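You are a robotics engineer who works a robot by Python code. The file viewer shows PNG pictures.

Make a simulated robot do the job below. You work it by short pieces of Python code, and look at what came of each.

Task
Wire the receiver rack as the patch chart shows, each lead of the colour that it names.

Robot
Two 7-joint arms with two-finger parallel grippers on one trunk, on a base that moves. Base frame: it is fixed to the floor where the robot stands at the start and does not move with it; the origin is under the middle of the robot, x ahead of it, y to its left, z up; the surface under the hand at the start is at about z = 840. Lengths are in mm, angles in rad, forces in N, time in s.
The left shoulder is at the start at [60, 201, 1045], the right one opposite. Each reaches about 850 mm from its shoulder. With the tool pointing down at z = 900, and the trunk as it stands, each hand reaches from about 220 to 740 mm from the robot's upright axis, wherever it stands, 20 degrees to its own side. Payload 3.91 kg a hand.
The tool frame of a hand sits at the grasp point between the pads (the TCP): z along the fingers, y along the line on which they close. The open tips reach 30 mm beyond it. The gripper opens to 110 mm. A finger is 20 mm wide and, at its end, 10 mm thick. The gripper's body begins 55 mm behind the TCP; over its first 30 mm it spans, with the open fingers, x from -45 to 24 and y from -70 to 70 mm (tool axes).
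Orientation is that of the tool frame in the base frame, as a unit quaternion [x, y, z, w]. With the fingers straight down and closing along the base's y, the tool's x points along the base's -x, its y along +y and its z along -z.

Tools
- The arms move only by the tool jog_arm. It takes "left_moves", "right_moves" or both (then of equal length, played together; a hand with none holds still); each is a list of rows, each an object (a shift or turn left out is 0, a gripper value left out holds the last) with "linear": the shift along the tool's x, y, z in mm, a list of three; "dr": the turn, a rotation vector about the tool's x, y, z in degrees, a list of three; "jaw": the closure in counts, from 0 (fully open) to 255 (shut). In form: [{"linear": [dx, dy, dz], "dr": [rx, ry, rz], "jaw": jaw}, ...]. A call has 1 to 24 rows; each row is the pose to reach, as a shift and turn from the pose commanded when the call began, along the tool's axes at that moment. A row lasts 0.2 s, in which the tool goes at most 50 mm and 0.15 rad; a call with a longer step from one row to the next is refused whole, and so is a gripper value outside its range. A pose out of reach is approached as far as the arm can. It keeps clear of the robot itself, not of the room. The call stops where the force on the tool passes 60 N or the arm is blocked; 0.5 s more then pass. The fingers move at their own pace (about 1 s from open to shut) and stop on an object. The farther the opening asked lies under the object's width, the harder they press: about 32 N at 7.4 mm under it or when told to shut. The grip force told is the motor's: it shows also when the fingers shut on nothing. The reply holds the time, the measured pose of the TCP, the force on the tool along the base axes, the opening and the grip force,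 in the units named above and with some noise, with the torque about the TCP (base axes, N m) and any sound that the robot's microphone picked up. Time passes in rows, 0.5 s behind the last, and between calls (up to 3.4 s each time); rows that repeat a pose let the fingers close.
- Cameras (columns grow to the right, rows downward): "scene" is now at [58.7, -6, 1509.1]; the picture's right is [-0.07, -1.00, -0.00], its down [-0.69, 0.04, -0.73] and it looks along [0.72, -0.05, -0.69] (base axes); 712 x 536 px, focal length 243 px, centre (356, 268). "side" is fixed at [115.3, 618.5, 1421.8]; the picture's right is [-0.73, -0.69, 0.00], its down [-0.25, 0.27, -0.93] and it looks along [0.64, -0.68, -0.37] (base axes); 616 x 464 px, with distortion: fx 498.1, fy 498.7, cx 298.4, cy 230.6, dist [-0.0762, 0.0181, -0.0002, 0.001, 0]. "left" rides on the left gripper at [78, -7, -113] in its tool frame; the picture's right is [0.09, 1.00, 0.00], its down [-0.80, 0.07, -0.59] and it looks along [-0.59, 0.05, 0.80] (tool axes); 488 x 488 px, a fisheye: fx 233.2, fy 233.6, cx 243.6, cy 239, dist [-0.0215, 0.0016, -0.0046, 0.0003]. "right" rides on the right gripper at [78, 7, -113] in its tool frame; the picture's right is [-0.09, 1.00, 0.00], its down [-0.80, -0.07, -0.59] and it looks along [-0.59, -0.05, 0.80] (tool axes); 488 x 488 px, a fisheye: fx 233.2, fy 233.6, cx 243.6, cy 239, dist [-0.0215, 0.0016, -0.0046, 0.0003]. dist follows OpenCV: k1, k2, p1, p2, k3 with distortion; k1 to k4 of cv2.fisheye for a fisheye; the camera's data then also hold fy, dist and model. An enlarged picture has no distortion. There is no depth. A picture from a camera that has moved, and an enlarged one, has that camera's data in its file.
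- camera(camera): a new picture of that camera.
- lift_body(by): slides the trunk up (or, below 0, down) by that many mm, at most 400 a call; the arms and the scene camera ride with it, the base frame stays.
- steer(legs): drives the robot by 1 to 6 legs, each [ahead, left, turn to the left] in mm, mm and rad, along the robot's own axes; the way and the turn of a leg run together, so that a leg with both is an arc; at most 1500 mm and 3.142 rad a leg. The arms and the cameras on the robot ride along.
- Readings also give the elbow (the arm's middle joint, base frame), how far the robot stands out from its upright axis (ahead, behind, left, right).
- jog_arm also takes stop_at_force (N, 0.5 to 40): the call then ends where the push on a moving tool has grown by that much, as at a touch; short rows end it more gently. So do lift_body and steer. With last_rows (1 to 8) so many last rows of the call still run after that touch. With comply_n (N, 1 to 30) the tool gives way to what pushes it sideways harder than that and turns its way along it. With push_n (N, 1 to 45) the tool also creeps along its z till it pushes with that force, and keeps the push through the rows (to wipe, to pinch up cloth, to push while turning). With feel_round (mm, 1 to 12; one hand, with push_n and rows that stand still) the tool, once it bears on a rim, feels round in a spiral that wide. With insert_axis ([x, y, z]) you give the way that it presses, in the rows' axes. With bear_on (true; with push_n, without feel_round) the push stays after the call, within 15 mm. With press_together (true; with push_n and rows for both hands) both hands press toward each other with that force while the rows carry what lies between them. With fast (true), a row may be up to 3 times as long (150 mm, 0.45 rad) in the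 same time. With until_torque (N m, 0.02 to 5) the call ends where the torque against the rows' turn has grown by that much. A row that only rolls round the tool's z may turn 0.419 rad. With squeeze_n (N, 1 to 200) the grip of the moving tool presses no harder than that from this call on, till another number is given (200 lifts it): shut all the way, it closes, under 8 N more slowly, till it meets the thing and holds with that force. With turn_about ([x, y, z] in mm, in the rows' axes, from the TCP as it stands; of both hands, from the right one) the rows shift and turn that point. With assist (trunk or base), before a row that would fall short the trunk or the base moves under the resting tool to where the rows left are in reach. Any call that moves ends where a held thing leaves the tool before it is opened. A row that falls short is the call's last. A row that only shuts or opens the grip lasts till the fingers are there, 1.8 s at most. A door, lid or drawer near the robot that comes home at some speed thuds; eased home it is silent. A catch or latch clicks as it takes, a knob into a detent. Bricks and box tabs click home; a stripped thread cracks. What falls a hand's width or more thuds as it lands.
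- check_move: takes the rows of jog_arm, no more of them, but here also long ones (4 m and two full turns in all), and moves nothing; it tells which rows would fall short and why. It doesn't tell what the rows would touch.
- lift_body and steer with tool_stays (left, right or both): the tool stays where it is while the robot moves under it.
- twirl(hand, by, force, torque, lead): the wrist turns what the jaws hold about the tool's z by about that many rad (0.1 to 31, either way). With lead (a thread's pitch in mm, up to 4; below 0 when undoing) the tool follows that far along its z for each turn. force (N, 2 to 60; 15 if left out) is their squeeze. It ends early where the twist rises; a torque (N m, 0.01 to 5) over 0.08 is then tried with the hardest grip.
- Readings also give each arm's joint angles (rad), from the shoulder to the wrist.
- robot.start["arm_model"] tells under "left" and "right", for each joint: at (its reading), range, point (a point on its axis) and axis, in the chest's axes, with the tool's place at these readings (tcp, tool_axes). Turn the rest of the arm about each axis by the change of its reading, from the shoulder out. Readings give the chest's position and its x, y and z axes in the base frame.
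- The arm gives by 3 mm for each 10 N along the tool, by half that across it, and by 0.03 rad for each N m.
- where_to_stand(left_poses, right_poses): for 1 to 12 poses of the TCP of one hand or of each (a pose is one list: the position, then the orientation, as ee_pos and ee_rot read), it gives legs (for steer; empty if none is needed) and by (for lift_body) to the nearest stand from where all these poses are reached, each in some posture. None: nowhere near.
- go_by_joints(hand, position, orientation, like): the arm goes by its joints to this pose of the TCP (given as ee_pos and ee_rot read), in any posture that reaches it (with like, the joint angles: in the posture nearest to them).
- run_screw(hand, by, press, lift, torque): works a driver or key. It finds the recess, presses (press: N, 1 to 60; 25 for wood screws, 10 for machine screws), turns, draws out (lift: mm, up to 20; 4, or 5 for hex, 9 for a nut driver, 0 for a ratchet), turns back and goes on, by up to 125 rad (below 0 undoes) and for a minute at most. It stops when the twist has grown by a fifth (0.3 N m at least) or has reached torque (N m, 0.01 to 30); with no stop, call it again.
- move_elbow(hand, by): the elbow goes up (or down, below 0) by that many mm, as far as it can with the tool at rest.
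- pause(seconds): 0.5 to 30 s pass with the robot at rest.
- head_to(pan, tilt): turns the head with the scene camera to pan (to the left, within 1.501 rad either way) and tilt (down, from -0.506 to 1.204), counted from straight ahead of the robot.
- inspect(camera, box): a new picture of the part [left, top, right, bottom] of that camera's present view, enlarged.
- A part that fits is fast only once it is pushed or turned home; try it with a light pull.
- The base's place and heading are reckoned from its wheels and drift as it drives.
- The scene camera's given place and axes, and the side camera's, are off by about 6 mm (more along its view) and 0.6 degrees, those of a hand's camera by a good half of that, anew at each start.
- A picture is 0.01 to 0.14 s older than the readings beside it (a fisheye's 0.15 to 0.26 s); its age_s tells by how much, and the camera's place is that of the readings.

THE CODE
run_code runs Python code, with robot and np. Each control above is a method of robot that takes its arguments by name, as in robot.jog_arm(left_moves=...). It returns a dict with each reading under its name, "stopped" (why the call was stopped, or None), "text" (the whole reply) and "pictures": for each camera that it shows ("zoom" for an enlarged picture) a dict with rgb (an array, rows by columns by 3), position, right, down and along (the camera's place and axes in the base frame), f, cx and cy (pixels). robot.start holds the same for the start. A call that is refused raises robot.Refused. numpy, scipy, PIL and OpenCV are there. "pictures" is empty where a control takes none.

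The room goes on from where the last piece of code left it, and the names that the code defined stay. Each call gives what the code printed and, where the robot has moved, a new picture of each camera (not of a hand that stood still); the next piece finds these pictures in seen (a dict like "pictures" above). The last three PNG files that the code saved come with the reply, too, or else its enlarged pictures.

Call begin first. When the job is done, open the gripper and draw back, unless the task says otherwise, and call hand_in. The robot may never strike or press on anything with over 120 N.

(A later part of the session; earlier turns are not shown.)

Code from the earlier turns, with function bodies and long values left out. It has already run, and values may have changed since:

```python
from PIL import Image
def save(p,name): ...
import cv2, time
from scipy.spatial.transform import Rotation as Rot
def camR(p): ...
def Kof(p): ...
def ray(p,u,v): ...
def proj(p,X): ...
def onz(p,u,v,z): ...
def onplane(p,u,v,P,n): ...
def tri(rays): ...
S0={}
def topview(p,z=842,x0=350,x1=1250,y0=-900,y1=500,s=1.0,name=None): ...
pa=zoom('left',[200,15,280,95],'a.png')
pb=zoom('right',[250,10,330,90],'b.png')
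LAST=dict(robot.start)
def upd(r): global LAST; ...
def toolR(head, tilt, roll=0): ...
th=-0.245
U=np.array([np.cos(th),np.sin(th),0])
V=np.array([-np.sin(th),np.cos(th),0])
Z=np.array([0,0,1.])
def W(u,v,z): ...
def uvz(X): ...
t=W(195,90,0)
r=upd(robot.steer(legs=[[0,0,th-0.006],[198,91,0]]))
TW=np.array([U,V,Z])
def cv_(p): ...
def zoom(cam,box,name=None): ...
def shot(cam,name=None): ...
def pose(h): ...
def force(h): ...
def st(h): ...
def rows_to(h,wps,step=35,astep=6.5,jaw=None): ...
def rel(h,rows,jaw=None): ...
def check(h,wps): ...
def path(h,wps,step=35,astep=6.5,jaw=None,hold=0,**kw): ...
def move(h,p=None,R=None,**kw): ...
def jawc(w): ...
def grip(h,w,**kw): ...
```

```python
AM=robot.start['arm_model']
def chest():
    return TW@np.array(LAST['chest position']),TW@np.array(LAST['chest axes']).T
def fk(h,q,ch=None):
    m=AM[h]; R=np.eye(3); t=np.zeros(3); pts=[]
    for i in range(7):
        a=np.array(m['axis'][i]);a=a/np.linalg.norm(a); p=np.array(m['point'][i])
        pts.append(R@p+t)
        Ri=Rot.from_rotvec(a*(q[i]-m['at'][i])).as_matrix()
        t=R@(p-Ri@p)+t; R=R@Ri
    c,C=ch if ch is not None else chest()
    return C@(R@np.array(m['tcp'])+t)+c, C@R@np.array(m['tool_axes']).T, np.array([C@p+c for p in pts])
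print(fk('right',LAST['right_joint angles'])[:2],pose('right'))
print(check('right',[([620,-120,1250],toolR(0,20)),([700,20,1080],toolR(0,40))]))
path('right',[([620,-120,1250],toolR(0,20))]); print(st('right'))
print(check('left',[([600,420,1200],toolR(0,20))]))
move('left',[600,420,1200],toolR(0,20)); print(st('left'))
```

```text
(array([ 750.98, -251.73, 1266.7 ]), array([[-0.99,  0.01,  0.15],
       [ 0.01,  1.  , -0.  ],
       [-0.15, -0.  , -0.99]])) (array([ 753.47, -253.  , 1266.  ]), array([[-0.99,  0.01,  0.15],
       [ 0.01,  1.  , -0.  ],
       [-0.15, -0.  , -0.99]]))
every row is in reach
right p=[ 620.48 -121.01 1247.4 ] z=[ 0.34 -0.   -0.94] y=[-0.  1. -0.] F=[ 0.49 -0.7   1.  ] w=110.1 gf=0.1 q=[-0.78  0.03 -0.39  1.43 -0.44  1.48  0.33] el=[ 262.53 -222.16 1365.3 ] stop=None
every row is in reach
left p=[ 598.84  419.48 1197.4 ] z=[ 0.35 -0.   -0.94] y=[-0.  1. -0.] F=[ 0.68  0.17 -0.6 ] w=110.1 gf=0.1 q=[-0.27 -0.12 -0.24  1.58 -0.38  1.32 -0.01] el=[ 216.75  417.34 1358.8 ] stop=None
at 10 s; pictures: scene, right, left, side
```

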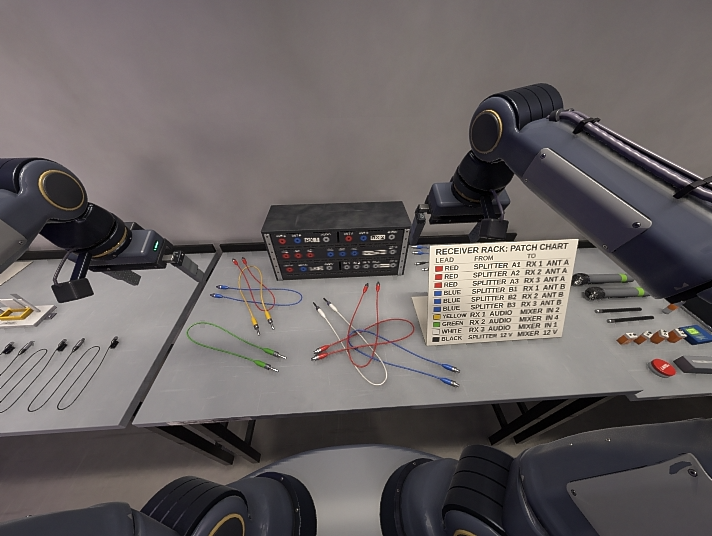

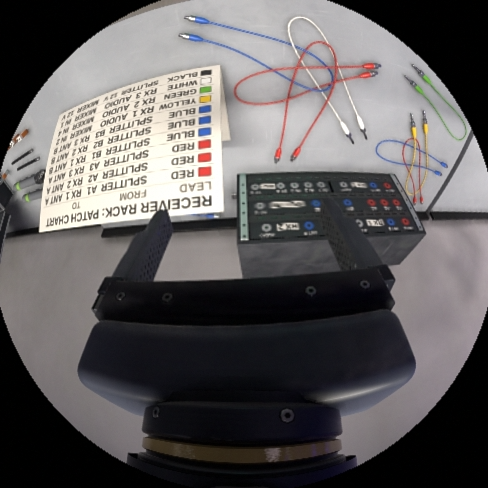

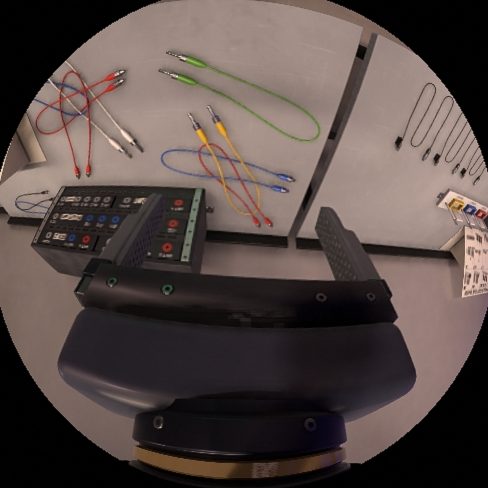

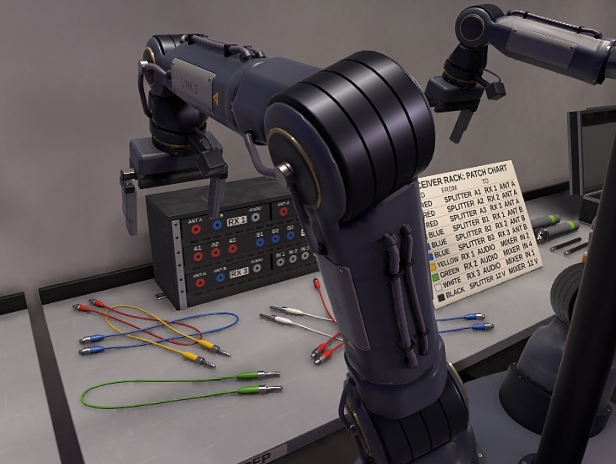

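```python
print(check('right',[([540,-260,1230],toolR(0,20))]))
move('right',[540,-260,1230],toolR(0,20)); print(st('right'))
w=[([680,250,1100],toolR(0,35)),([760,130,1000],toolR(0,45))]
print(check('left',w)); path('left',w); print(st('left'))
def look(h,X,half,name=None,rot=True,ph=None):
    # zoom about a 3D point; half = half-size in fisheye px
    ph=ph or shot(h); c=proj(ph,X)
    box=[c[0]-half,c[1]-half,c[0]+half,c[1]+half]
    box=[max(0,box[0]),max(0,box[1]),min(488,box[2]),min(488,box[3])]
    p=zoom(h,box)
    if rot: p=rot180(p)
    if name: save(p,name)
    return p
def rot180(p):
    q=dict(p); im=np.asarray(p['rgb']); q['rgb']=im[::-1,::-1].copy(); q['right']=-p['right']; q['down']=-p['down']
    q['cx']=im.shape[1]-1-p['cx']; q['cy']=im.shape[0]-1-p['cy']; return q
p=look('left',[908,130,940],90,'a.png'); print({k:v for k,v in p.items() if k!='rgb'})
look('left',[810,155,848],40,'b.png');look('left',[860,-20,848],40,'c.png');
```

```text
every row is in reach
right p=[ 540.91 -259.96 1229.  ] z=[ 0.34 -0.   -0.94] y=[-0.  1. -0.] F=[-0.17  0.27  0.  ] w=110.1 gf=0.0 q=[-0.72 -0.32 -0.5   1.58 -0.55  1.55  0.09] el=[ 176.35 -286.89 1322.3 ] stop=None
every row is in reach
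left p=[ 758.48  133.05 1000.7 ] z=[ 0.7  -0.   -0.71] y=[0.01 1.   0.  ] F=[0.29 1.31 0.4 ] w=110.1 gf=0.1 q=[-0.68  0.63 -0.27  1.81 -1.35  0.44  1.53] el=[ 410.75  268.45 1343.  ] stop=None
{'position': array([ 622.39,  126.54, 1025.6 ]), 'right': array([ 0.05, -1.  ,  0.06]), 'down': array([-0.15, -0.07, -0.99]), 'along': array([ 0.99,  0.04, -0.15]), 'f': 533.4, 'cx': 225.8, 'cy': 149.0, 'age_s': 0.194}
at 16 s; pictures: scene, right, left, side, a.png, b.png, c.png
```

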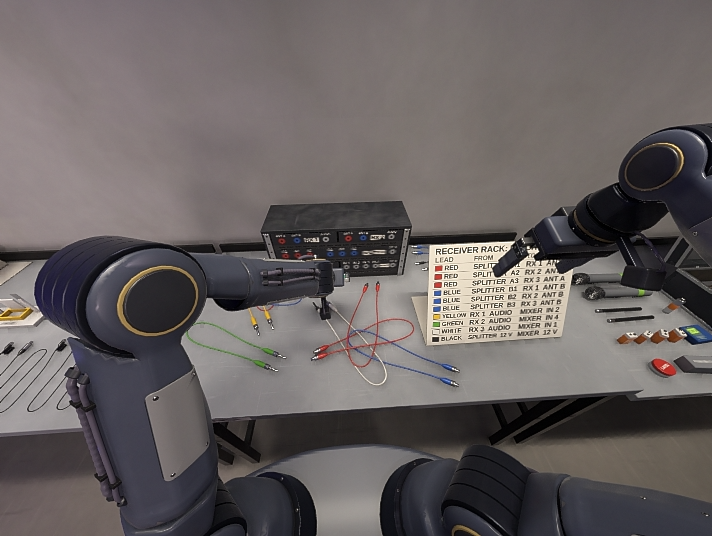

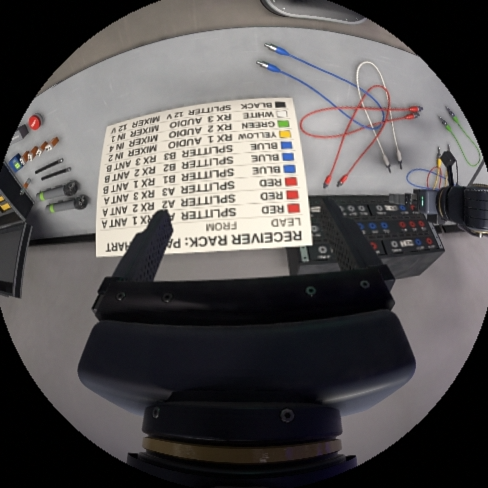

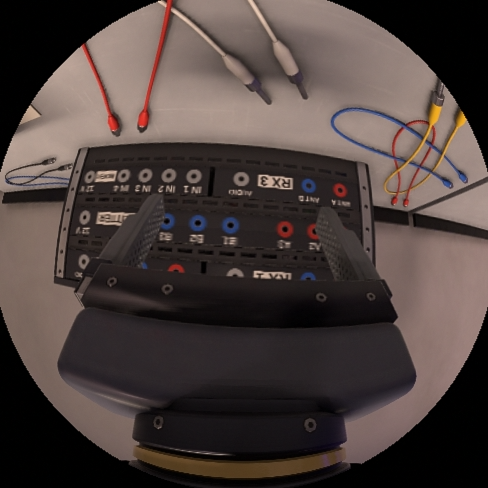

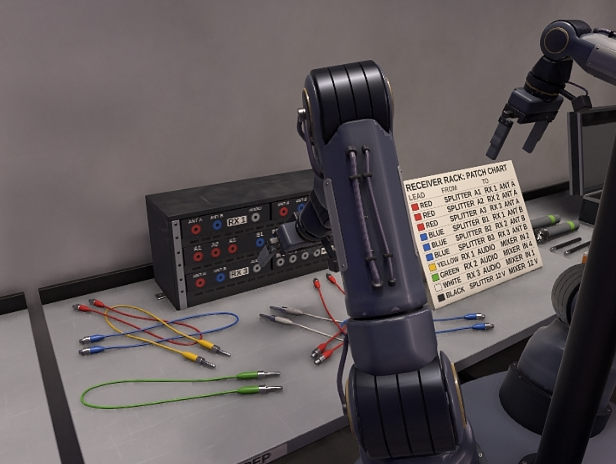

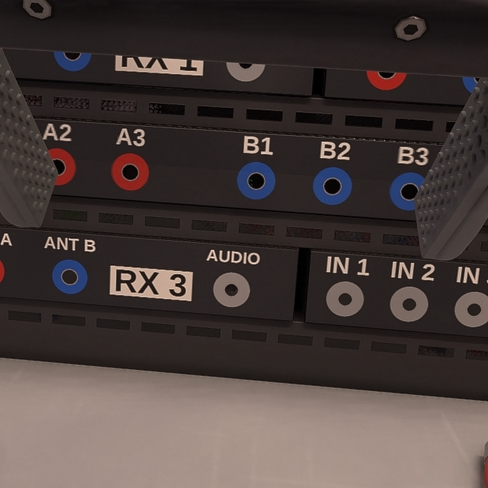

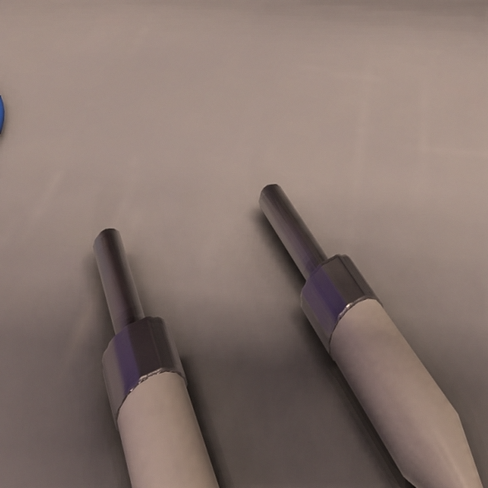

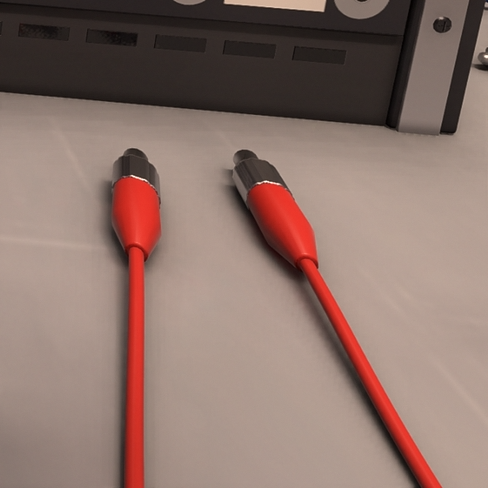

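```python
from scipy import ndimage as ndi, optimize as opt
SK={k:TW@v for k,v in S0.items()}
SK['S12']=np.array([908,-92,965.]); SK['2AU']=np.array([908,-80,1030.])
for k in SK: SK[k][0]=908
FN=np.array([1.,0,0])
def rect(p,C,half=20,s=5,e1=None,e2=None):
    e1=np.array([FN[1],-FN[0],0]) if e1 is None else e1; e2=np.array([0,0,-1.]) if e2 is None else e2
    g=np.arange(-half*s,half*s+1)/s
    A,B=np.meshgrid(g,g)
    pts=C+A.ravel()[:,None]*e1+B.ravel()[:,None]*e2
    uv=proj(p,pts).reshape(A.shape+(2,)).astype(np.float32)
    im=cv2.remap(np.asarray(p['rgb']).astype(np.uint8),uv[...,0],uv[...,1],cv2.INTER_CUBIC)
    return im,e1,e2
def ring(p,C,R0=10.3,search=12,s=5,minfrac=0.7,rfix=False):
    half=int(search+R0+4)
    im,e1,e2=rect(p,C,half,s); g=ndi.gaussian_filter(im.max(2).astype(float),1.0)
    n=int((R0+2.5)*s); yy,xx=np.mgrid[-n:n+1,-n:n+1]; rr=np.hypot(xx,yy)/s
    a=(rr>R0-3)&(rr<R0-0.5); b=(rr>R0+0.5)&(rr<R0+2.5)
    T=a/a.sum()-b/b.sum()
    sc=cv2.filter2D(np.minimum(g,np.percentile(g,90)).astype(np.float32),-1,T.astype(np.float32))
    c0=half*s; m=int(search*s); sub=sc[c0-m:c0+m+1,c0-m:c0+m+1]; iy,ix=np.unravel_index(sub.argmax(),sub.shape)
    c=np.array([ix+c0-m,iy+c0-m],float)
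    an=np.linspace(0,2*np.pi,72,endpoint=False); rs=np.arange((R0-2)*s,(R0+2)*s,0.25)
    X=c[0]+np.cos(an)[:,None]*rs; Y=c[1]+np.sin(an)[:,None]*rs
    pr=ndi.map_coordinates(g,[Y,X],order=1); d=-ndi.gaussian_filter1d(pr,4,axis=1,order=1)
    j=d.argmax(1); stg=d.max(1); ex=X[np.arange(72),j]; ey=Y[np.arange(72),j]
    ok=stg>0.35*np.percentile(stg,70)
    if ok.sum()<15 or np.percentile(stg,70)<0.3: return None
    f=lambda t:(np.hypot(ex[ok]-t[0],ey[ok]-t[1])-(R0*s if rfix else t[2]))/s
    t=opt.least_squares(f,[c[0],c[1],R0*s],loss='cauchy',f_scale=0.15).x
    fr=(np.abs(f(t))<0.4).sum()/72
    if fr<minfrac: return None
    X=C+e1*(t[0]-c0)/s+e2*(t[1]-c0)/s
    return X,t[2]/s,fr
p=look('left',[908,130,940],120,'a.png')
for k in SK:
    o=ring(p,SK[k]); print(k,SK[k],o)
```

```text
1A [ 908.    280.43 1030.16] None
1B [ 908.    230.91 1029.15] None
1AU [ 908.    137.38 1030.38] None
2A [ 908.     63.99 1030.39] None
2B [ 908.    13.3 1030. ] None
A1 [908.   280.42 965.18] None
A2 [908.   239.7  966.12] None
A3 [908.   197.54 965.34] (array([908.  , 191.55, 964.5 ]), np.float64(10.378317987171759), np.float64(1.0))
B1 [908.   127.61 966.42] (array([908.  , 122.03, 964.46]), np.float64(10.412712315601897), np.float64(1.0))
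B2 [908.    85.07 964.94] (array([908.  ,  80.59, 964.44]), np.float64(10.412046194949133), np.float64(1.0))
B3 [908.    42.85 963.68] (array([908.  ,  39.3 , 964.42]), np.float64(10.452935177537274), np.float64(0.7638888888888888))
3A [908.   280.39 901.6 ] (array([908.  , 273.15, 901.02]), np.float64(10.312093283872837), np.float64(1.0))
3B [908.   231.11 901.21] (array([908.  , 224.53, 900.93]), np.float64(10.278847694552292), np.float64(1.0))
3AU [908.   137.9  902.97] (array([908.  , 131.62, 900.67]), np.float64(10.343040312695011), np.float64(1.0))
I1 [908.    72.69 900.56] (array([908.  ,  67.9 , 900.52]), np.float64(10.377418559271863), np.float64(1.0))
I2 [908.    36.06 900.07] (array([908.  ,  32.46, 900.43]), np.float64(10.397517010182364), np.float64(1.0))
I3 [908.     0.99 900.  ] (array([908.  ,  -3.11, 900.37]), np.float64(10.442859943627065), np.float64(1.0))
I4 [908.   -33.67 901.09] (array([908.  , -38.63, 900.25]), np.float64(10.429088535327699), np.float64(1.0))
M12 [908.   -99.34 900.03] None
S12 [908. -92. 965.] None
2AU [ 908.  -80. 1030.] None
at 16 s; pictures: a.png
```

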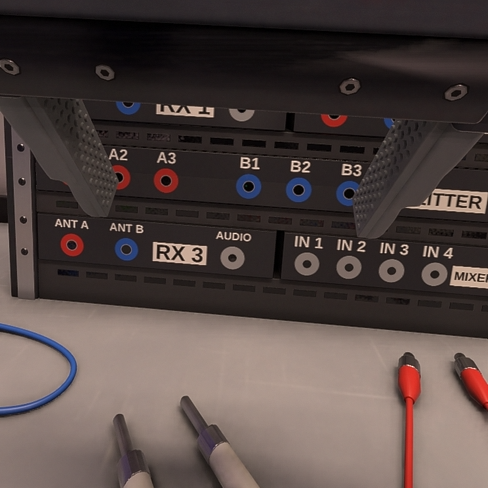

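```python
for k in SK: SK[k]=SK[k]+np.array([0,-5.5,0])
SK['2AU']=np.array([908,-85,1028.])
OBS={'left':[],'right':[]}
def collect(h):
    upd(robot.pause(seconds=0.5)); ph=shot(h); n=0
    tp,tR=pose(h)
    for box in ([94,90,254,280],[224,90,384,280],[20,110,150,280],[340,110,470,280]):
        p=zoom(h,box)
        for k in SK:
            c=proj(ph,SK[k])
            if not(box[0]+10<c[0]<box[2]-10 and box[1]+10<c[1]<box[3]-10): continue
            o=ring(p,SK[k],minfrac=0.9)
            if o is None: continue
            cam=camR(p).T@(o[0]-p['position']); cam/=np.linalg.norm(cam)
            OBS[h].append((k,cam,tp,tR,p['position'],camR(p))); n+=1
    return n
views=[([760,130,1000],0,45,0),([800,230,950],0,45,0),([800,120,930],0,45,0),([800,20,950],-8,45,-15),([780,0,1060],-10,50,-20),([790,120,1060],0,55,0),([790,240,1060],10,45,10),([720,240,1020],-20,40,0),([700,130,1050],0,60,20),([760,80,1000],20,35,0),([760,160,1000],0,50,-25)]
for p_,hd,ti,ro in views:
    c=check('left',[(p_,toolR(hd,ti,ro))])
    if 'every row' not in c: print(p_,c); continue
    move('left',p_,toolR(hd,ti,ro),step=25,astep=5); print(collect('left'),st('left'))
```

```text
15 left p=[ 760.23  128.12 1002.5 ] z=[ 0.71  0.   -0.7 ] y=[0. 1. 0.] F=[-0.46 -0.63  0.4 ] w=110.1 gf=0.1 q=[-0.69  0.64 -0.27  1.8  -1.35  0.45  1.56] el=[ 413.52  263.57 1344.3 ] stop=None
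12 left p=[798.4  230.23 948.4 ] z=[ 0.71  0.   -0.71] y=[-0.  1. -0.] F=[-0.63 -0.78  1.3 ] w=110.1 gf=0.0 q=[-0.48  0.69 -0.39  1.8  -1.83  0.19  1.88] el=[ 449.78  286.35 1324.1 ] stop=None
7 left p=[799.47 117.94 929.7 ] z=[ 0.71  0.   -0.71] y=[-0.  1. -0.] F=[-0.7   0.75  0.  ] w=110.1 gf=0.1 q=[-0.64  0.87 -0.32  1.68 -1.57  0.35  1.82] el=[ 463.41  219.87 1304.2 ] stop=None
7 left p=[802.7   21.75 948.4 ] z=[ 0.67 -0.28 -0.68] y=[ 0.14  0.96 -0.26] F=[-0.02  0.1  -0.4 ] w=110.1 gf=0.1 q=[-0.62  0.9  -0.2   1.57 -1.51  0.17  1.84] el=[ 470.15  220.94 1296.8 ] stop=None
18 left p=[ 776.33    1.45 1062.2 ] z=[ 0.72 -0.35 -0.6 ] y=[ 0.16  0.93 -0.34] F=[-0.36 -0.61 -0.4 ] w=110.1 gf=0.0 q=[-0.62  0.69 -0.03  1.6  -1.27  0.31  1.58] el=[ 431.    263.31 1333.7 ] stop=None
21 left p=[ 791.1   118.84 1060.1 ] z=[ 0.82 -0.   -0.57] y=[ 0.  1. -0.] F=[0.32 0.39 0.5 ] w=110.1 gf=0.1 q=[-0.71  0.62 -0.26  1.72 -1.52  0.49  1.67] el=[ 405.71  268.01 1348.8 ] stop=None
20 left p=[ 790.86  238.55 1060.4 ] z=[ 0.68  0.24 -0.69] y=[-0.17  0.97  0.17] F=[-0.7  -0.07 -0.5 ] w=110.1 gf=0.1 q=[-0.54  0.53 -0.24  1.67 -1.18  0.69  1.19] el=[ 401.32  310.72 1350.8 ] stop=None
12 left p=[ 720.71  242.45 1018.8 ] z=[ 0.6  -0.22 -0.77] y=[0.34 0.94 0.  ] F=[-0.32  0.02 -0.3 ] w=110.1 gf=0.0 q=[-0.01  0.32  0.16  1.96 -0.7   0.3   0.29] el=[ 358.99  398.37 1346.2 ] stop=None
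21 left p=[ 699.49  131.08 1049.3 ] z=[ 0.87  0.17 -0.47] y=[-0.    0.94  0.34] F=[ 0.12  0.34 -0.3 ] w=110.1 gf=0.0 q=[-0.92  0.55 -0.28  2.03 -1.75  0.83  1.8 ] el=[ 363.7   260.81 1362.3 ] stop=None
16 left p=[ 759.45   77.63 1001.2 ] z=[ 0.54  0.2  -0.82] y=[-0.34  0.94  0.  ] F=[-0.39  0.73  0.2 ] w=110.1 gf=0.2 q=[-0.67  0.81 -0.08  1.46 -0.96  0.92  1.5 ] el=[ 449.51  228.04 1313.7 ] stop=None
16 left p=[ 761.1   159.27 1001.1 ] z=[ 0.76 -0.27 -0.59] y=[ 0.    0.91 -0.42] F=[-0.34 -0.7   0.2 ] w=110.1 gf=0.0 q=[-0.23  0.53  0.06  1.95 -2.42  0.27  2.65] el=[ 422.    356.61 1332.5 ] stop=None
at 38 s; pictures: scene, left, side, 129_zoom.png, 130_zoom.png, 131_zoom.png
```

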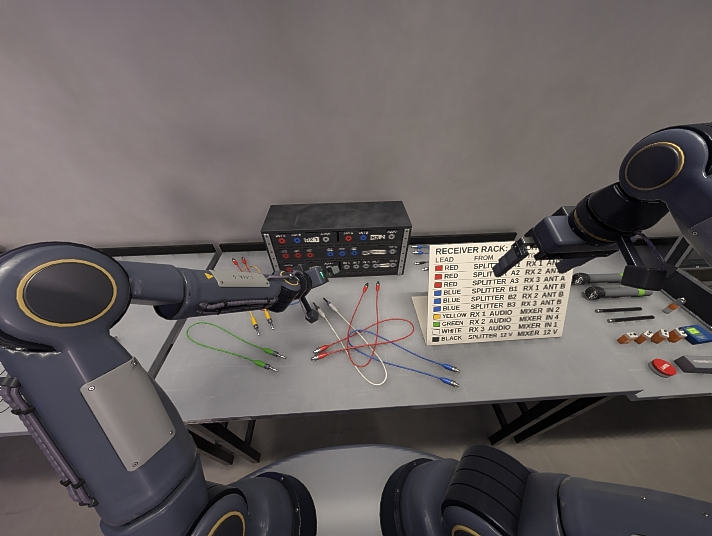

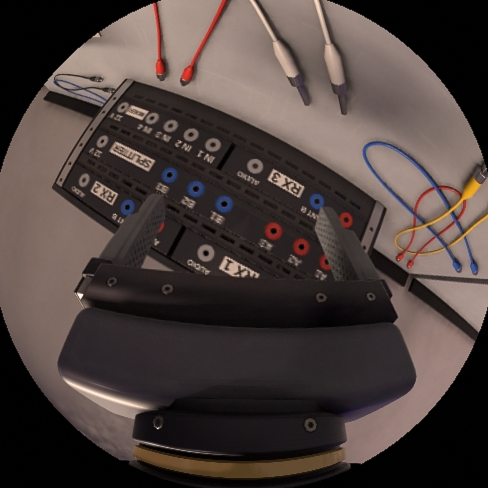

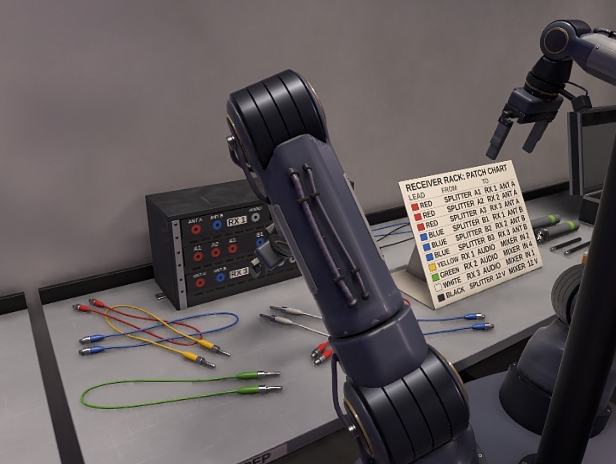

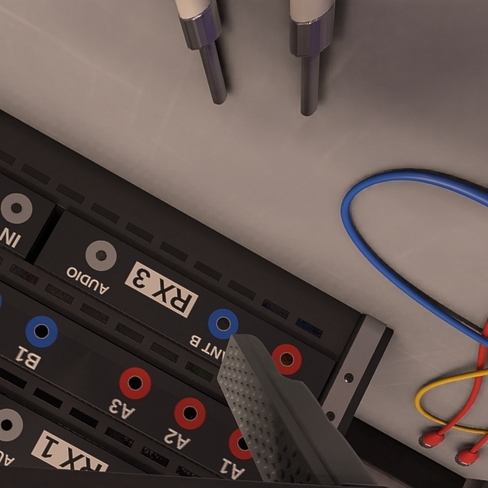

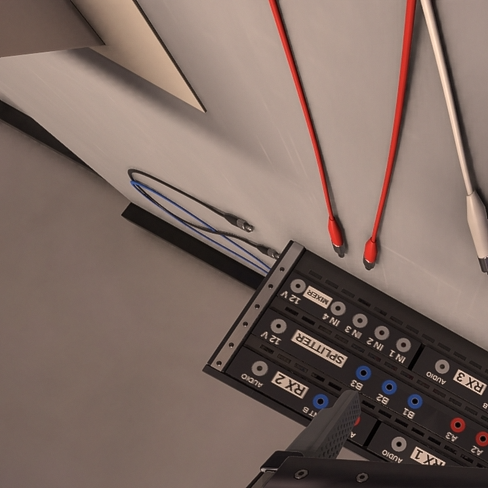

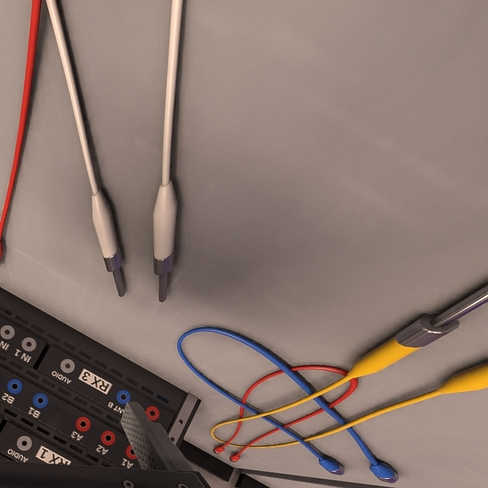

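```python
def bundle(hands,fixS=False):
    keys=sorted(SK); 
    vs=[]; 
    for h in hands:
        for o in OBS[h]:
            t=(h,tuple(o[2]))
            if t not in vs: vs.append(t)
    def unpack(x):
        i=0; cal={}
        for h in hands: cal[h]=(x[i:i+3],x[i+3:i+6]); i+=6
        u0,sl=x[i:i+2]; i+=2
        S={}
        for k in keys: S[k]=np.array([u0+sl*(x[i]-90),x[i],x[i+1]]); i+=2
        return cal,S,x[i:].reshape(-1,6)
    def f(x):
        cal,S,dv=unpack(x); res=[]
        for h in hands:
            Rc=Rot.from_rotvec(cal[h][1]).as_matrix()
            for k,cam,tp,tR,cp,cR in OBS[h]:
                j=vs.index((h,tuple(tp)))
                o=cp+cR@cal[h][0]+dv[j,:3]; d=cR@Rc@cam; d=d+np.cross(dv[j,3:],d)
                w=S[k]-o; res+=list(np.cross(w,d)/np.linalg.norm(w)/0.0007)
            res+=list(cal[h][0]/4)+list(cal[h][1]/0.007)
        res+=list((dv[:,:3]/0.5).ravel())+list((dv[:,3:]/0.002).ravel())
        for k in keys: res+=list((S[k]-SK[k])[1:]/20)
        return np.array(res)
    x0=np.r_[np.zeros(6*len(hands)),908,0,np.array([SK[k][1:] for k in keys]).ravel(),np.zeros(6*len(vs))]
    s=opt.least_squares(f,x0,loss='soft_l1',x_scale='jac',max_nfev=25)
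    cal,S,dv=unpack(s.x); cov=np.linalg.inv(s.jac.T@s.jac)
    print('rms',np.sqrt(np.mean(s.fun**2)),'sd',np.sqrt(np.diag(cov))[:6*len(hands)+2]); print(np.c_[dv[:,:3],dv[:,3:]*1000])
    return cal,S
cal,S1=bundle(['left']); print(cal['left'][0],cal['left'][1]*1000)
for k in S1: print(k,S1[k],sum(o[0]==k for o in OBS['left']))
o=OBS['left'][0]; print(o[3].T@(o[4]-o[2]))
o=OBS['left'][40]; print(o[3].T@(o[4]-o[2]))
```

```text
rms 0.3197025272882776 sd [0.85 0.98 1.03 0.   0.   0.   1.17 0.  ]
[[ 0.57 -0.72 -0.3  -1.74  0.82  0.15]
 [ 0.7   0.21  0.43 -0.42 -2.08  1.41]
 [-1.19 -1.12  0.   -0.36  0.12 -2.7 ]
 [ 0.5   0.08 -0.06  1.56 -0.21 -1.15]
 [-0.09  0.08 -0.26  1.47 -0.19  0.74]
 [-0.48  0.25  0.28  0.56  0.39  0.46]
 [-0.32  0.17  0.04 -0.41  0.02  1.21]
 [-0.35 -0.03  0.2  -1.64 -0.45 -2.04]
 [ 0.25  0.43 -0.01 -0.3  -0.44  0.85]
 [ 0.36 -0.02 -0.11  0.85 -0.24 -0.01]
 [-0.22 -0.12 -0.09 -0.59  1.73 -1.26]]
[ 1.24 -1.08 -0.56] [ 3.92 -3.18 -3.09]
1A [ 914.42  275.2  1026.43] 4
1AU [ 912.57  130.26 1027.04] 4
1B [ 913.78  225.3  1026.69] 2
2A [ 911.62   55.37 1027.34] 4
2AU [ 909.78  -89.65 1027.75] 5
2B [ 910.99    5.51 1027.52] 3
3A [914.41 274.65 896.48] 10
3AU [912.57 129.76 897.14] 12
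3B [913.77 224.77 896.73] 11
A1 [914.41 275.   961.57] 7
A2 [913.88 233.08 961.78] 9
A3 [913.35 191.16 961.96] 9
B1 [912.45 120.21 962.25] 10
B2 [911.91  78.09 962.42] 8
B3 [911.38  36.16 962.56] 7
I1 [911.74  64.99 897.44] 12
I2 [911.29  29.01 897.58] 9
I3 [910.83  -7.01 897.71] 11
I4 [910.37 -42.94 897.82] 14
M12 [ 909.54 -108.05  898.  ] 8
S12 [909.65 -99.87 962.95] 6
[  79.03   -5.74 -112.86]
[  79.22   -8.16 -114.57]
at 38 s; pictures: none, as the robot has not moved
```

```python
SK.update(S1); CAL={'left':cal['left']}
FN=np.array([1,-0.0127,0]); FN/=np.linalg.norm(FN)
move('left',[740,160,1020],toolR(0,45),jaw=jawc(30),hold=3)
A=[]
for i in range(6):
    r=upd(robot.pause(seconds=0.5)); p,R=pose('left'); c=shot('left')
    A.append(np.r_[p,Rot.from_matrix(R@toolR(0,45).T).as_rotvec()*1000,c['position'],c['along']*1000,fk('left',LAST['left_joint angles'])[0]])
print(np.array(A)); print(r['text'])
print(robot.camera(camera='left').keys(), robot.inspect(camera='left',box=[100,100,200,200])['text'])
p=rot180(zoom('left',[164,140,324,300])); save(p,'a.png')
```

```text
[[ 738.93  160.53 1018.9    -8.1    -1.31    2.87  604.27  152.42 1042.4   987.41   54.74 -148.2   739.78  159.63 1019.87]
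 [ 738.93  160.53 1018.9    -7.78   -3.9     2.74  604.27  152.42 1042.4   987.43   54.64 -148.1   739.23  160.02 1019.95]
 [ 738.93  160.53 1018.9    -7.78   -3.9     2.74  604.27  152.42 1042.4   987.43   54.64 -148.1   739.23  160.02 1019.95]
 [ 738.93  160.53 1018.9    -7.78   -3.9     2.74  604.27  152.42 1042.4   987.41   54.74 -148.1   739.88  159.83 1020.7 ]
 [ 738.93  160.53 1018.9    -7.78   -3.9     2.74  604.27  152.42 1042.4   987.41   54.74 -148.1   739.88  159.83 1020.7 ]
 [ 738.93  160.53 1018.9    -7.78   -3.9     2.74  604.27  152.42 1042.4   987.41   54.74 -148.1   739.23  160.02 1019.95]]
clock: 43.1
left_ee_pos: [755.8, -23.5, 1018.9]
left_ee_rot: [0.11, 0.916, -0.05, 0.381]
left_force: [0.1, 0.6, 0.6]
left_mean force: [0.32, -0.12, 0.65]
left_moment: [0.05, -0.04, 0.01]
left_grip_width: 30.5
left_gripper_force: 0.1
left_joint angles: [-0.784, 0.539, -0.426, 1.894, -1.272, 0.375, 1.475]
left_elbow: [434.3, 177.9, 1358.8]
right_ee_pos: [463.1, -384.1, 1227.8]
right_ee_rot: [0.119, 0.977, -0.021, 0.173]
right_force: [0.3, 0.9, -0.7]
right_mean force: [0.1, 0.16, -0.33]
right_moment: [0.01, 0.0, -0.02]
right_grip_width: 110.1
right_gripper_force: 0.0
right_joint angles: [-0.721, -0.323, -0.497, 1.581, -0.552, 1.546, 0.086]
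right_elbow: [98.0, -320.8, 1321.7]
trunk travel left (down, up): [-489.0, 101.0]
robot x, y, heading: [212.9, 39.5, -0.244]
stands out: [572.0, 287.0, 298.0, 447.0]
chest position: [214.2, 38.7, 1045.3]
chest axes: [[0.9702, -0.2422, -0.0011], [0.2422, 0.9702, 0.0008], [0.0009, -0.0011, 1.0]]
head pan, tilt: [-0.065, 0.757]
dict_keys(['stopped', 'text', 'taken', 'pictures']) 3.15 times; it has an f, cx and cy of its own
at 43 s; pictures: scene, left, side, a.png
```

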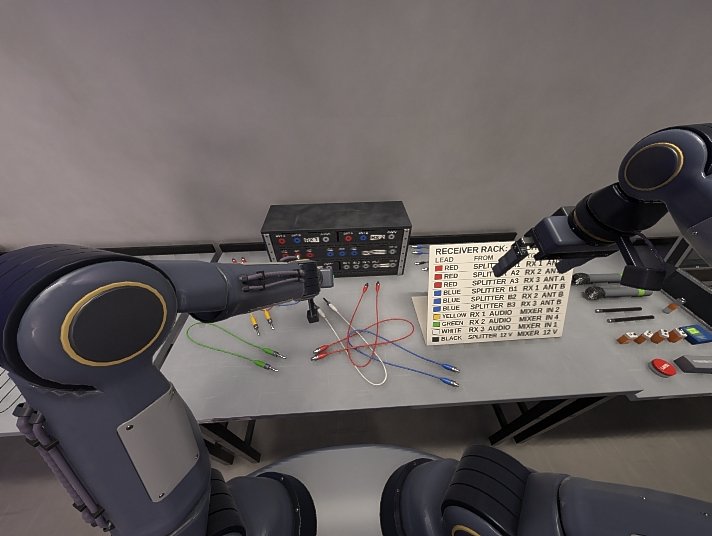

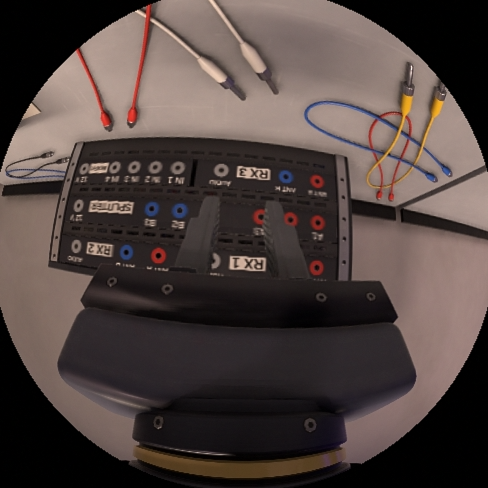

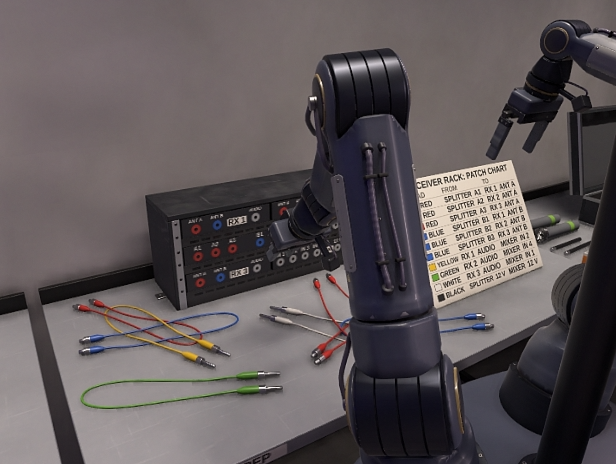

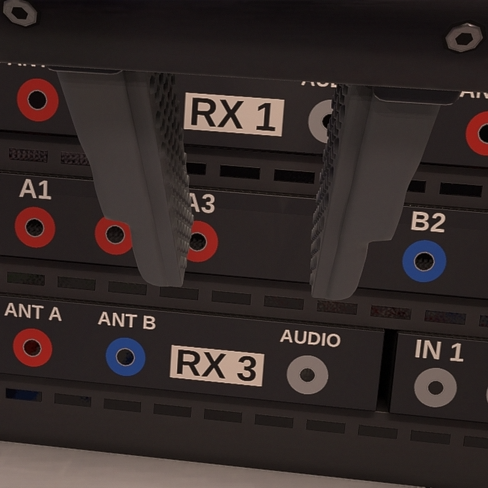

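```python
from PIL import ImageDraw
def rawzoom(cam,box): return cv_(robot.inspect(camera=cam,box=[int(round(b)) for b in box])['pictures']['zoom'])
def corr(cam,p):
    if cam not in CAL: return p
    q=dict(p); cR=camR(p); t,r=CAL[cam]
    q['position']=p['position']+cR@t; M=cR@Rot.from_rotvec(r).as_matrix()
    q['right'],q['down'],q['along']=M.T; return q
def zoom(cam,box,name=None):
    p=corr(cam,rawzoom(cam,box))
    if name: save(p,name)
    return p
def shot(cam,name=None):
    p=corr(cam,cv_(robot.camera(camera=cam)['pictures'][cam]))
    if name: save(p,name)
    return p
# nominal camera in the tool frame
CT={}
for h in ('left','right'):
    p=robot.start['pictures'][h]; tR=Rot.from_quat(robot.start[h+'_ee_rot']).as_matrix()
    print(h,tR.T@camR(p))
def nomR(sg):
    a=np.array([-0.592,0.052*sg,0.804]); a/=np.linalg.norm(a); r=np.array([0.0883*sg,0.9961,0]); r-=a*(r@a); r/=np.linalg.norm(r)
    return np.array([r,np.cross(a,r),a]).T
CT={'left':(np.array([78,-7,-113.]),nomR(1)),'right':(np.array([78,7,-113.]),nomR(-1))}
def intool(h,p):
    # the same picture with its camera given in the tool frame
    t,R=CT[h]; c,r=CAL.get(h,(np.zeros(3),np.zeros(3))); M=R@Rot.from_rotvec(r).as_matrix()
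    q=dict(p); q['position']=t+R@c
    sg=-1 if p.get('flip') else 1
    q['right'],q['down'],q['along']=sg*M[:,0],sg*M[:,1],M[:,2]; return q
def rot180(p):
    q=dict(p); im=np.asarray(p['rgb']); q['rgb']=im[::-1,::-1].copy(); q['right']=-p['right']; q['down']=-p['down']
    q['cx']=im.shape[1]-1-p['cx']; q['cy']=im.shape[0]-1-p['cy']; q['flip']=not p.get('flip',False); return q
def draw(p,polys=(),pts=(),name='a.png',up=2,gain=1.0):
    im=np.clip(np.asarray(p['rgb']).astype(float)*gain,0,255).astype(np.uint8)
    im=Image.fromarray(im).resize((im.shape[1]*up,im.shape[0]*up),Image.BICUBIC); d=ImageDraw.Draw(im)
    for pl in polys:
        c=(proj(p,pl)+0.5)*up; d.line([tuple(x) for x in c],fill=(0,255,0),width=1)
    for X in pts:
        c=(proj(p,X)+0.5)*up; d.line([c[0]-5,c[1],c[0]+5,c[1]],fill=(0,255,255)); d.line([c[0],c[1]-5,c[0],c[1]+5],fill=(0,255,255))
    if name: im.save(name)
    return im
p=intool('left',rot180(zoom('left',[194,170,294,270])))
w=15.25
draw(p,[[[10,s*w,-30],[10,s*w,30],[-10,s*w,30],[-10,s*w,-30]] for s in (1,-1)]+[[[10,s*w,30],[10,s*(w+10),30]] for s in (1,-1)],gain=2);
```

```text
left [[ 0.09 -0.8  -0.59]
 [ 1.    0.07  0.05]
 [ 0.   -0.59  0.8 ]]
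right [[-0.09 -0.8  -0.59]
 [ 1.   -0.07 -0.05]
 [ 0.   -0.59  0.81]]
at 43 s; pictures: a.png
```

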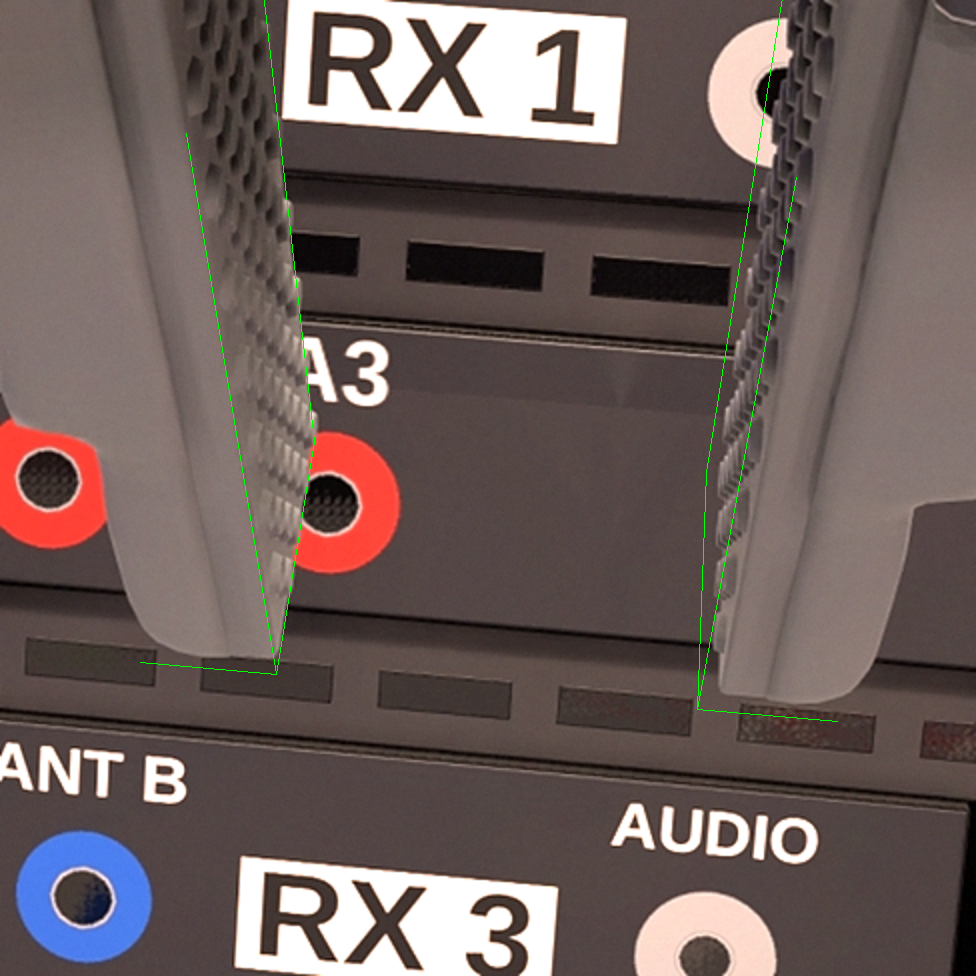

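```python
def tv(p,C,half=60,s=7,z=None,name='a.png',head=0,gain=1.0,tick=10):
    C=np.array(C,float)
    im,_,_=rect(p,C,half,s,e1=np.array([0,-1.,0]),e2=np.array([-1.,0,0]))
    im=np.ascontiguousarray(np.clip(im*float(gain),0,255).astype(np.uint8))
    us=np.arange(np.ceil((C[0]-half)/tick)*tick,C[0]+half,tick); vs=np.arange(np.ceil((C[1]-half)/tick)*tick,C[1]+half,tick)
    for u in us:
        r=int(round((C[0]+half-u)*s))
        if u%(2*tick)==0: cv2.putText(im,str(int(u)),(2,r+4),0,0.42,(255,255,0),1)
        for v in vs:
            cv2.drawMarker(im,(int(round((C[1]+half-v)*s)),r),(0,255,255),cv2.MARKER_CROSS,7 if (u%(2*tick)==0 and v%(2*tick)==0) else 2,1)
    for v in vs:
        if v%(2*tick)==0: cv2.putText(im,str(int(v)),(int(round((C[1]+half-v)*s))-12,12),0,0.42,(255,255,0),1)
    if name: Image.fromarray(im).save(name)
    global TVLAST; TVLAST=(C,half,s)
    return im
def px(x,y,T=None):
    C,half,s=T or TVLAST; return np.array([C[0]+half-y/s,C[1]+half-x/s,C[2]])
def low(h):
    p,R=pose(h); w=LAST[h+'_grip_width']/2
    return min((p+R@np.array([x,y,30.]))[2] for x in(10,-10) for y in (w,-w,w+8,-w-8))
move('left',[745,235,900],toolR(0,45),jaw=jawc(20)); print(st('left'),low('left'))
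r=move('left',[745,235,858],toolR(0,45),step=2.0,stop_at_force=3); print(st('left'),low('left'))
upd(robot.pause(seconds=1)); print(st('left'),low('left'),LAST['left_mean force'])
```

```text
left p=[742.93 237.29 898.8 ] z=[ 0.71  0.   -0.71] y=[-0.  1.  0.] F=[-0.49 -0.12 -0.4 ] w=19.4 gf=0.0 q=[-0.32  0.69 -0.21  2.02 -2.44  0.41  2.44] el=[ 461.47  316.28 1310.8 ] stop=None 870.4906726229635
STOPPED stopped in row 19 (left hand): the force on the tool changed by as much as was asked; the commanded pose now lies on the row's line, as far along as the tool got
left p=[746.67 234.72 868.7 ] z=[ 0.71  0.   -0.71] y=[-0.  1.  0.] F=[ 0.95  0.75 -0.4 ] w=19.4 gf=0.0 q=[-0.23  0.78 -0.12  2.   -2.5   0.49  2.47] el=[ 487.97  324.86 1291.  ] stop=stopped in row 19 (left hand): the force on the tool changed by as much as was asked; the commanded pose now lies on the row's line, as far along as the tool got 840.3906726229636
left p=[747.03 234.5  868.6 ] z=[ 0.71  0.   -0.71] y=[-0.  1.  0.] F=[-0.73  0.02  2.6 ] w=18.9 gf=0.0 q=[-0.23  0.78 -0.12  2.   -2.49  0.49  2.47] el=[ 484.65  324.13 1291.7 ] stop=None 840.291051557029 [-0.77, 0.86, 1.46]
at 50 s; pictures: scene, left, side
```

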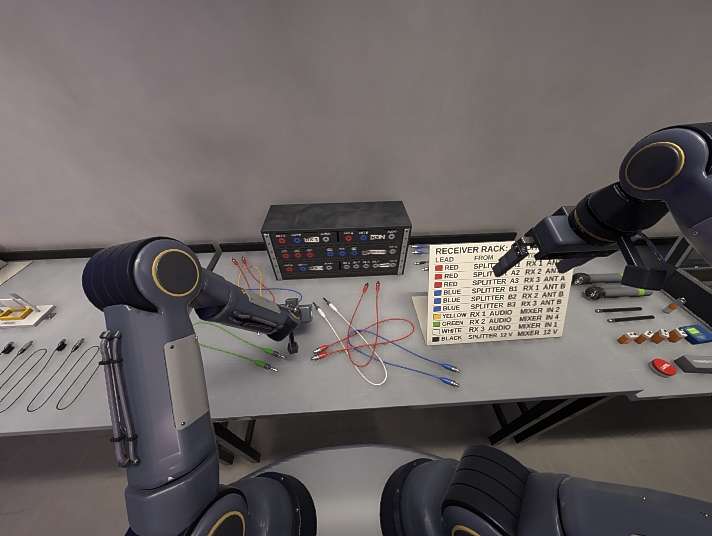

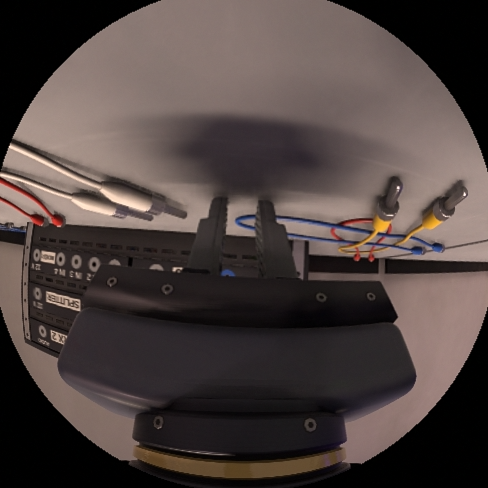

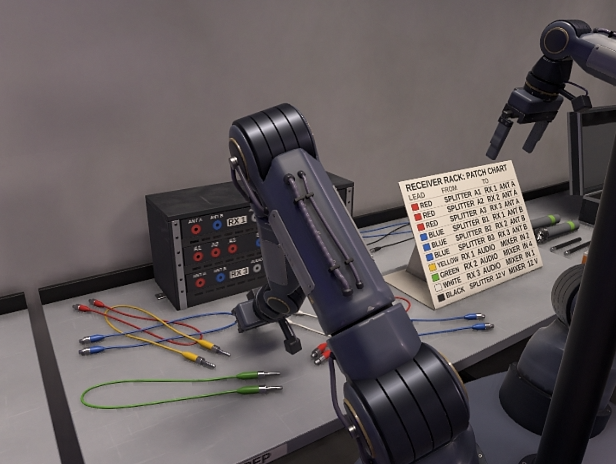

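```python
ZT=840.3
CMD={h:pose(h) for h in ('left','right')}
def resync(h): CMD[h]=pose(h)
def rows_to(h,wps,step=35,astep=6.5):
    pa_,Ra=CMD[h]; rows=[]
    for p,R in wps:
        p=pa_ if p is None else np.array(p,float); R=Ra if R is None else R
        rv=Rot.from_matrix(Ra.T@R).as_rotvec()
        n=int(max(1,np.ceil(np.linalg.norm(p-pa_)/step),np.ceil(np.degrees(np.linalg.norm(rv))/astep)))
        for i in range(1,n+1): rows.append((pa_+(p-pa_)*i/n,Ra@Rot.from_rotvec(rv*i/n).as_matrix()))
        pa_,Ra=p,R
    return rows
def rel(h,rows,jaw=None):
    p0,R0=CMD[h]; out=[]
    for pi,Ri in rows:
        d={'linear':[float(x) for x in R0.T@(pi-p0)],'dr':[float(x) for x in Rot.from_matrix(R0.T@Ri).as_rotvec(degrees=True)]}
        if jaw is not None: d['jaw']=int(jaw)
        out.append(d)
    return out
def err(h):
    p,R=pose(h); return p-CMD[h][0],Rot.from_matrix(R@CMD[h][1].T).as_rotvec()
def path(h,wps,step=35,astep=6.5,jaw=None,hold=0,blend=0.35,**kw):
    rows=rows_to(h,wps,step,astep); rows+= [rows[-1]]*hold
    while rows:
        ch,rows=rows[:24],rows[24:]
        r=upd(robot.jog_arm(**{h+'_moves':rel(h,ch,jaw)},**kw)); CMD[h]=ch[-1]
        e,a=err(h)
        if r['stopped']: print('STOPPED',r['stopped'][:160]); resync(h); break
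        if np.linalg.norm(e)>8 or np.linalg.norm(a)>0.05: print('SHORT by',e,a); resync(h); r['stopped']='short'; break
        CMD[h]=(CMD[h][0]+blend*e,Rot.from_rotvec(blend*a).as_matrix()@CMD[h][1])
    for l in r['text'].split('\n'):
        if 'sound' in l or 'hear' in l or 'click' in l or 'thud' in l: print('>>',l)
    return r
def nudge(h,d,**kw):
    kw.setdefault('blend',0); return move(h,CMD[h][0]+np.array(d,float),**kw)
def safe(h,wps,**kw):
    c=check(h,wps)
    if 'every row' not in c: print('NOT MOVED:',c); return None
    return path(h,wps,**kw)
safe('left',[([745,235,930],None),([800,150,990],toolR(0,10))],jaw=jawc(80),hold=2); print(st('left'),err('left'))
p=look('left',[800,155,847],50); tv(p,[795,155,847.3],gain=1.3);
p=look('left',[860,-25,847],40); tv(p,[860,-25,847.3],gain=1.3,name='b.png');
```

```text
left p=[799.86 148.96 988.5 ] z=[ 0.17  0.   -0.99] y=[-0.  1.  0.] F=[-0.58 -0.15  0.1 ] w=79.5 gf=0.0 q=[-0.89  1.23 -1.32  1.15 -2.29 -1.25  2.96] el=[ 457.78  100.54 1237.8 ] stop=None (array([-0.09, -0.68, -0.98]), array([0., 0., 0.]))
at 53 s; pictures: scene, left, side, a.png, b.png
```

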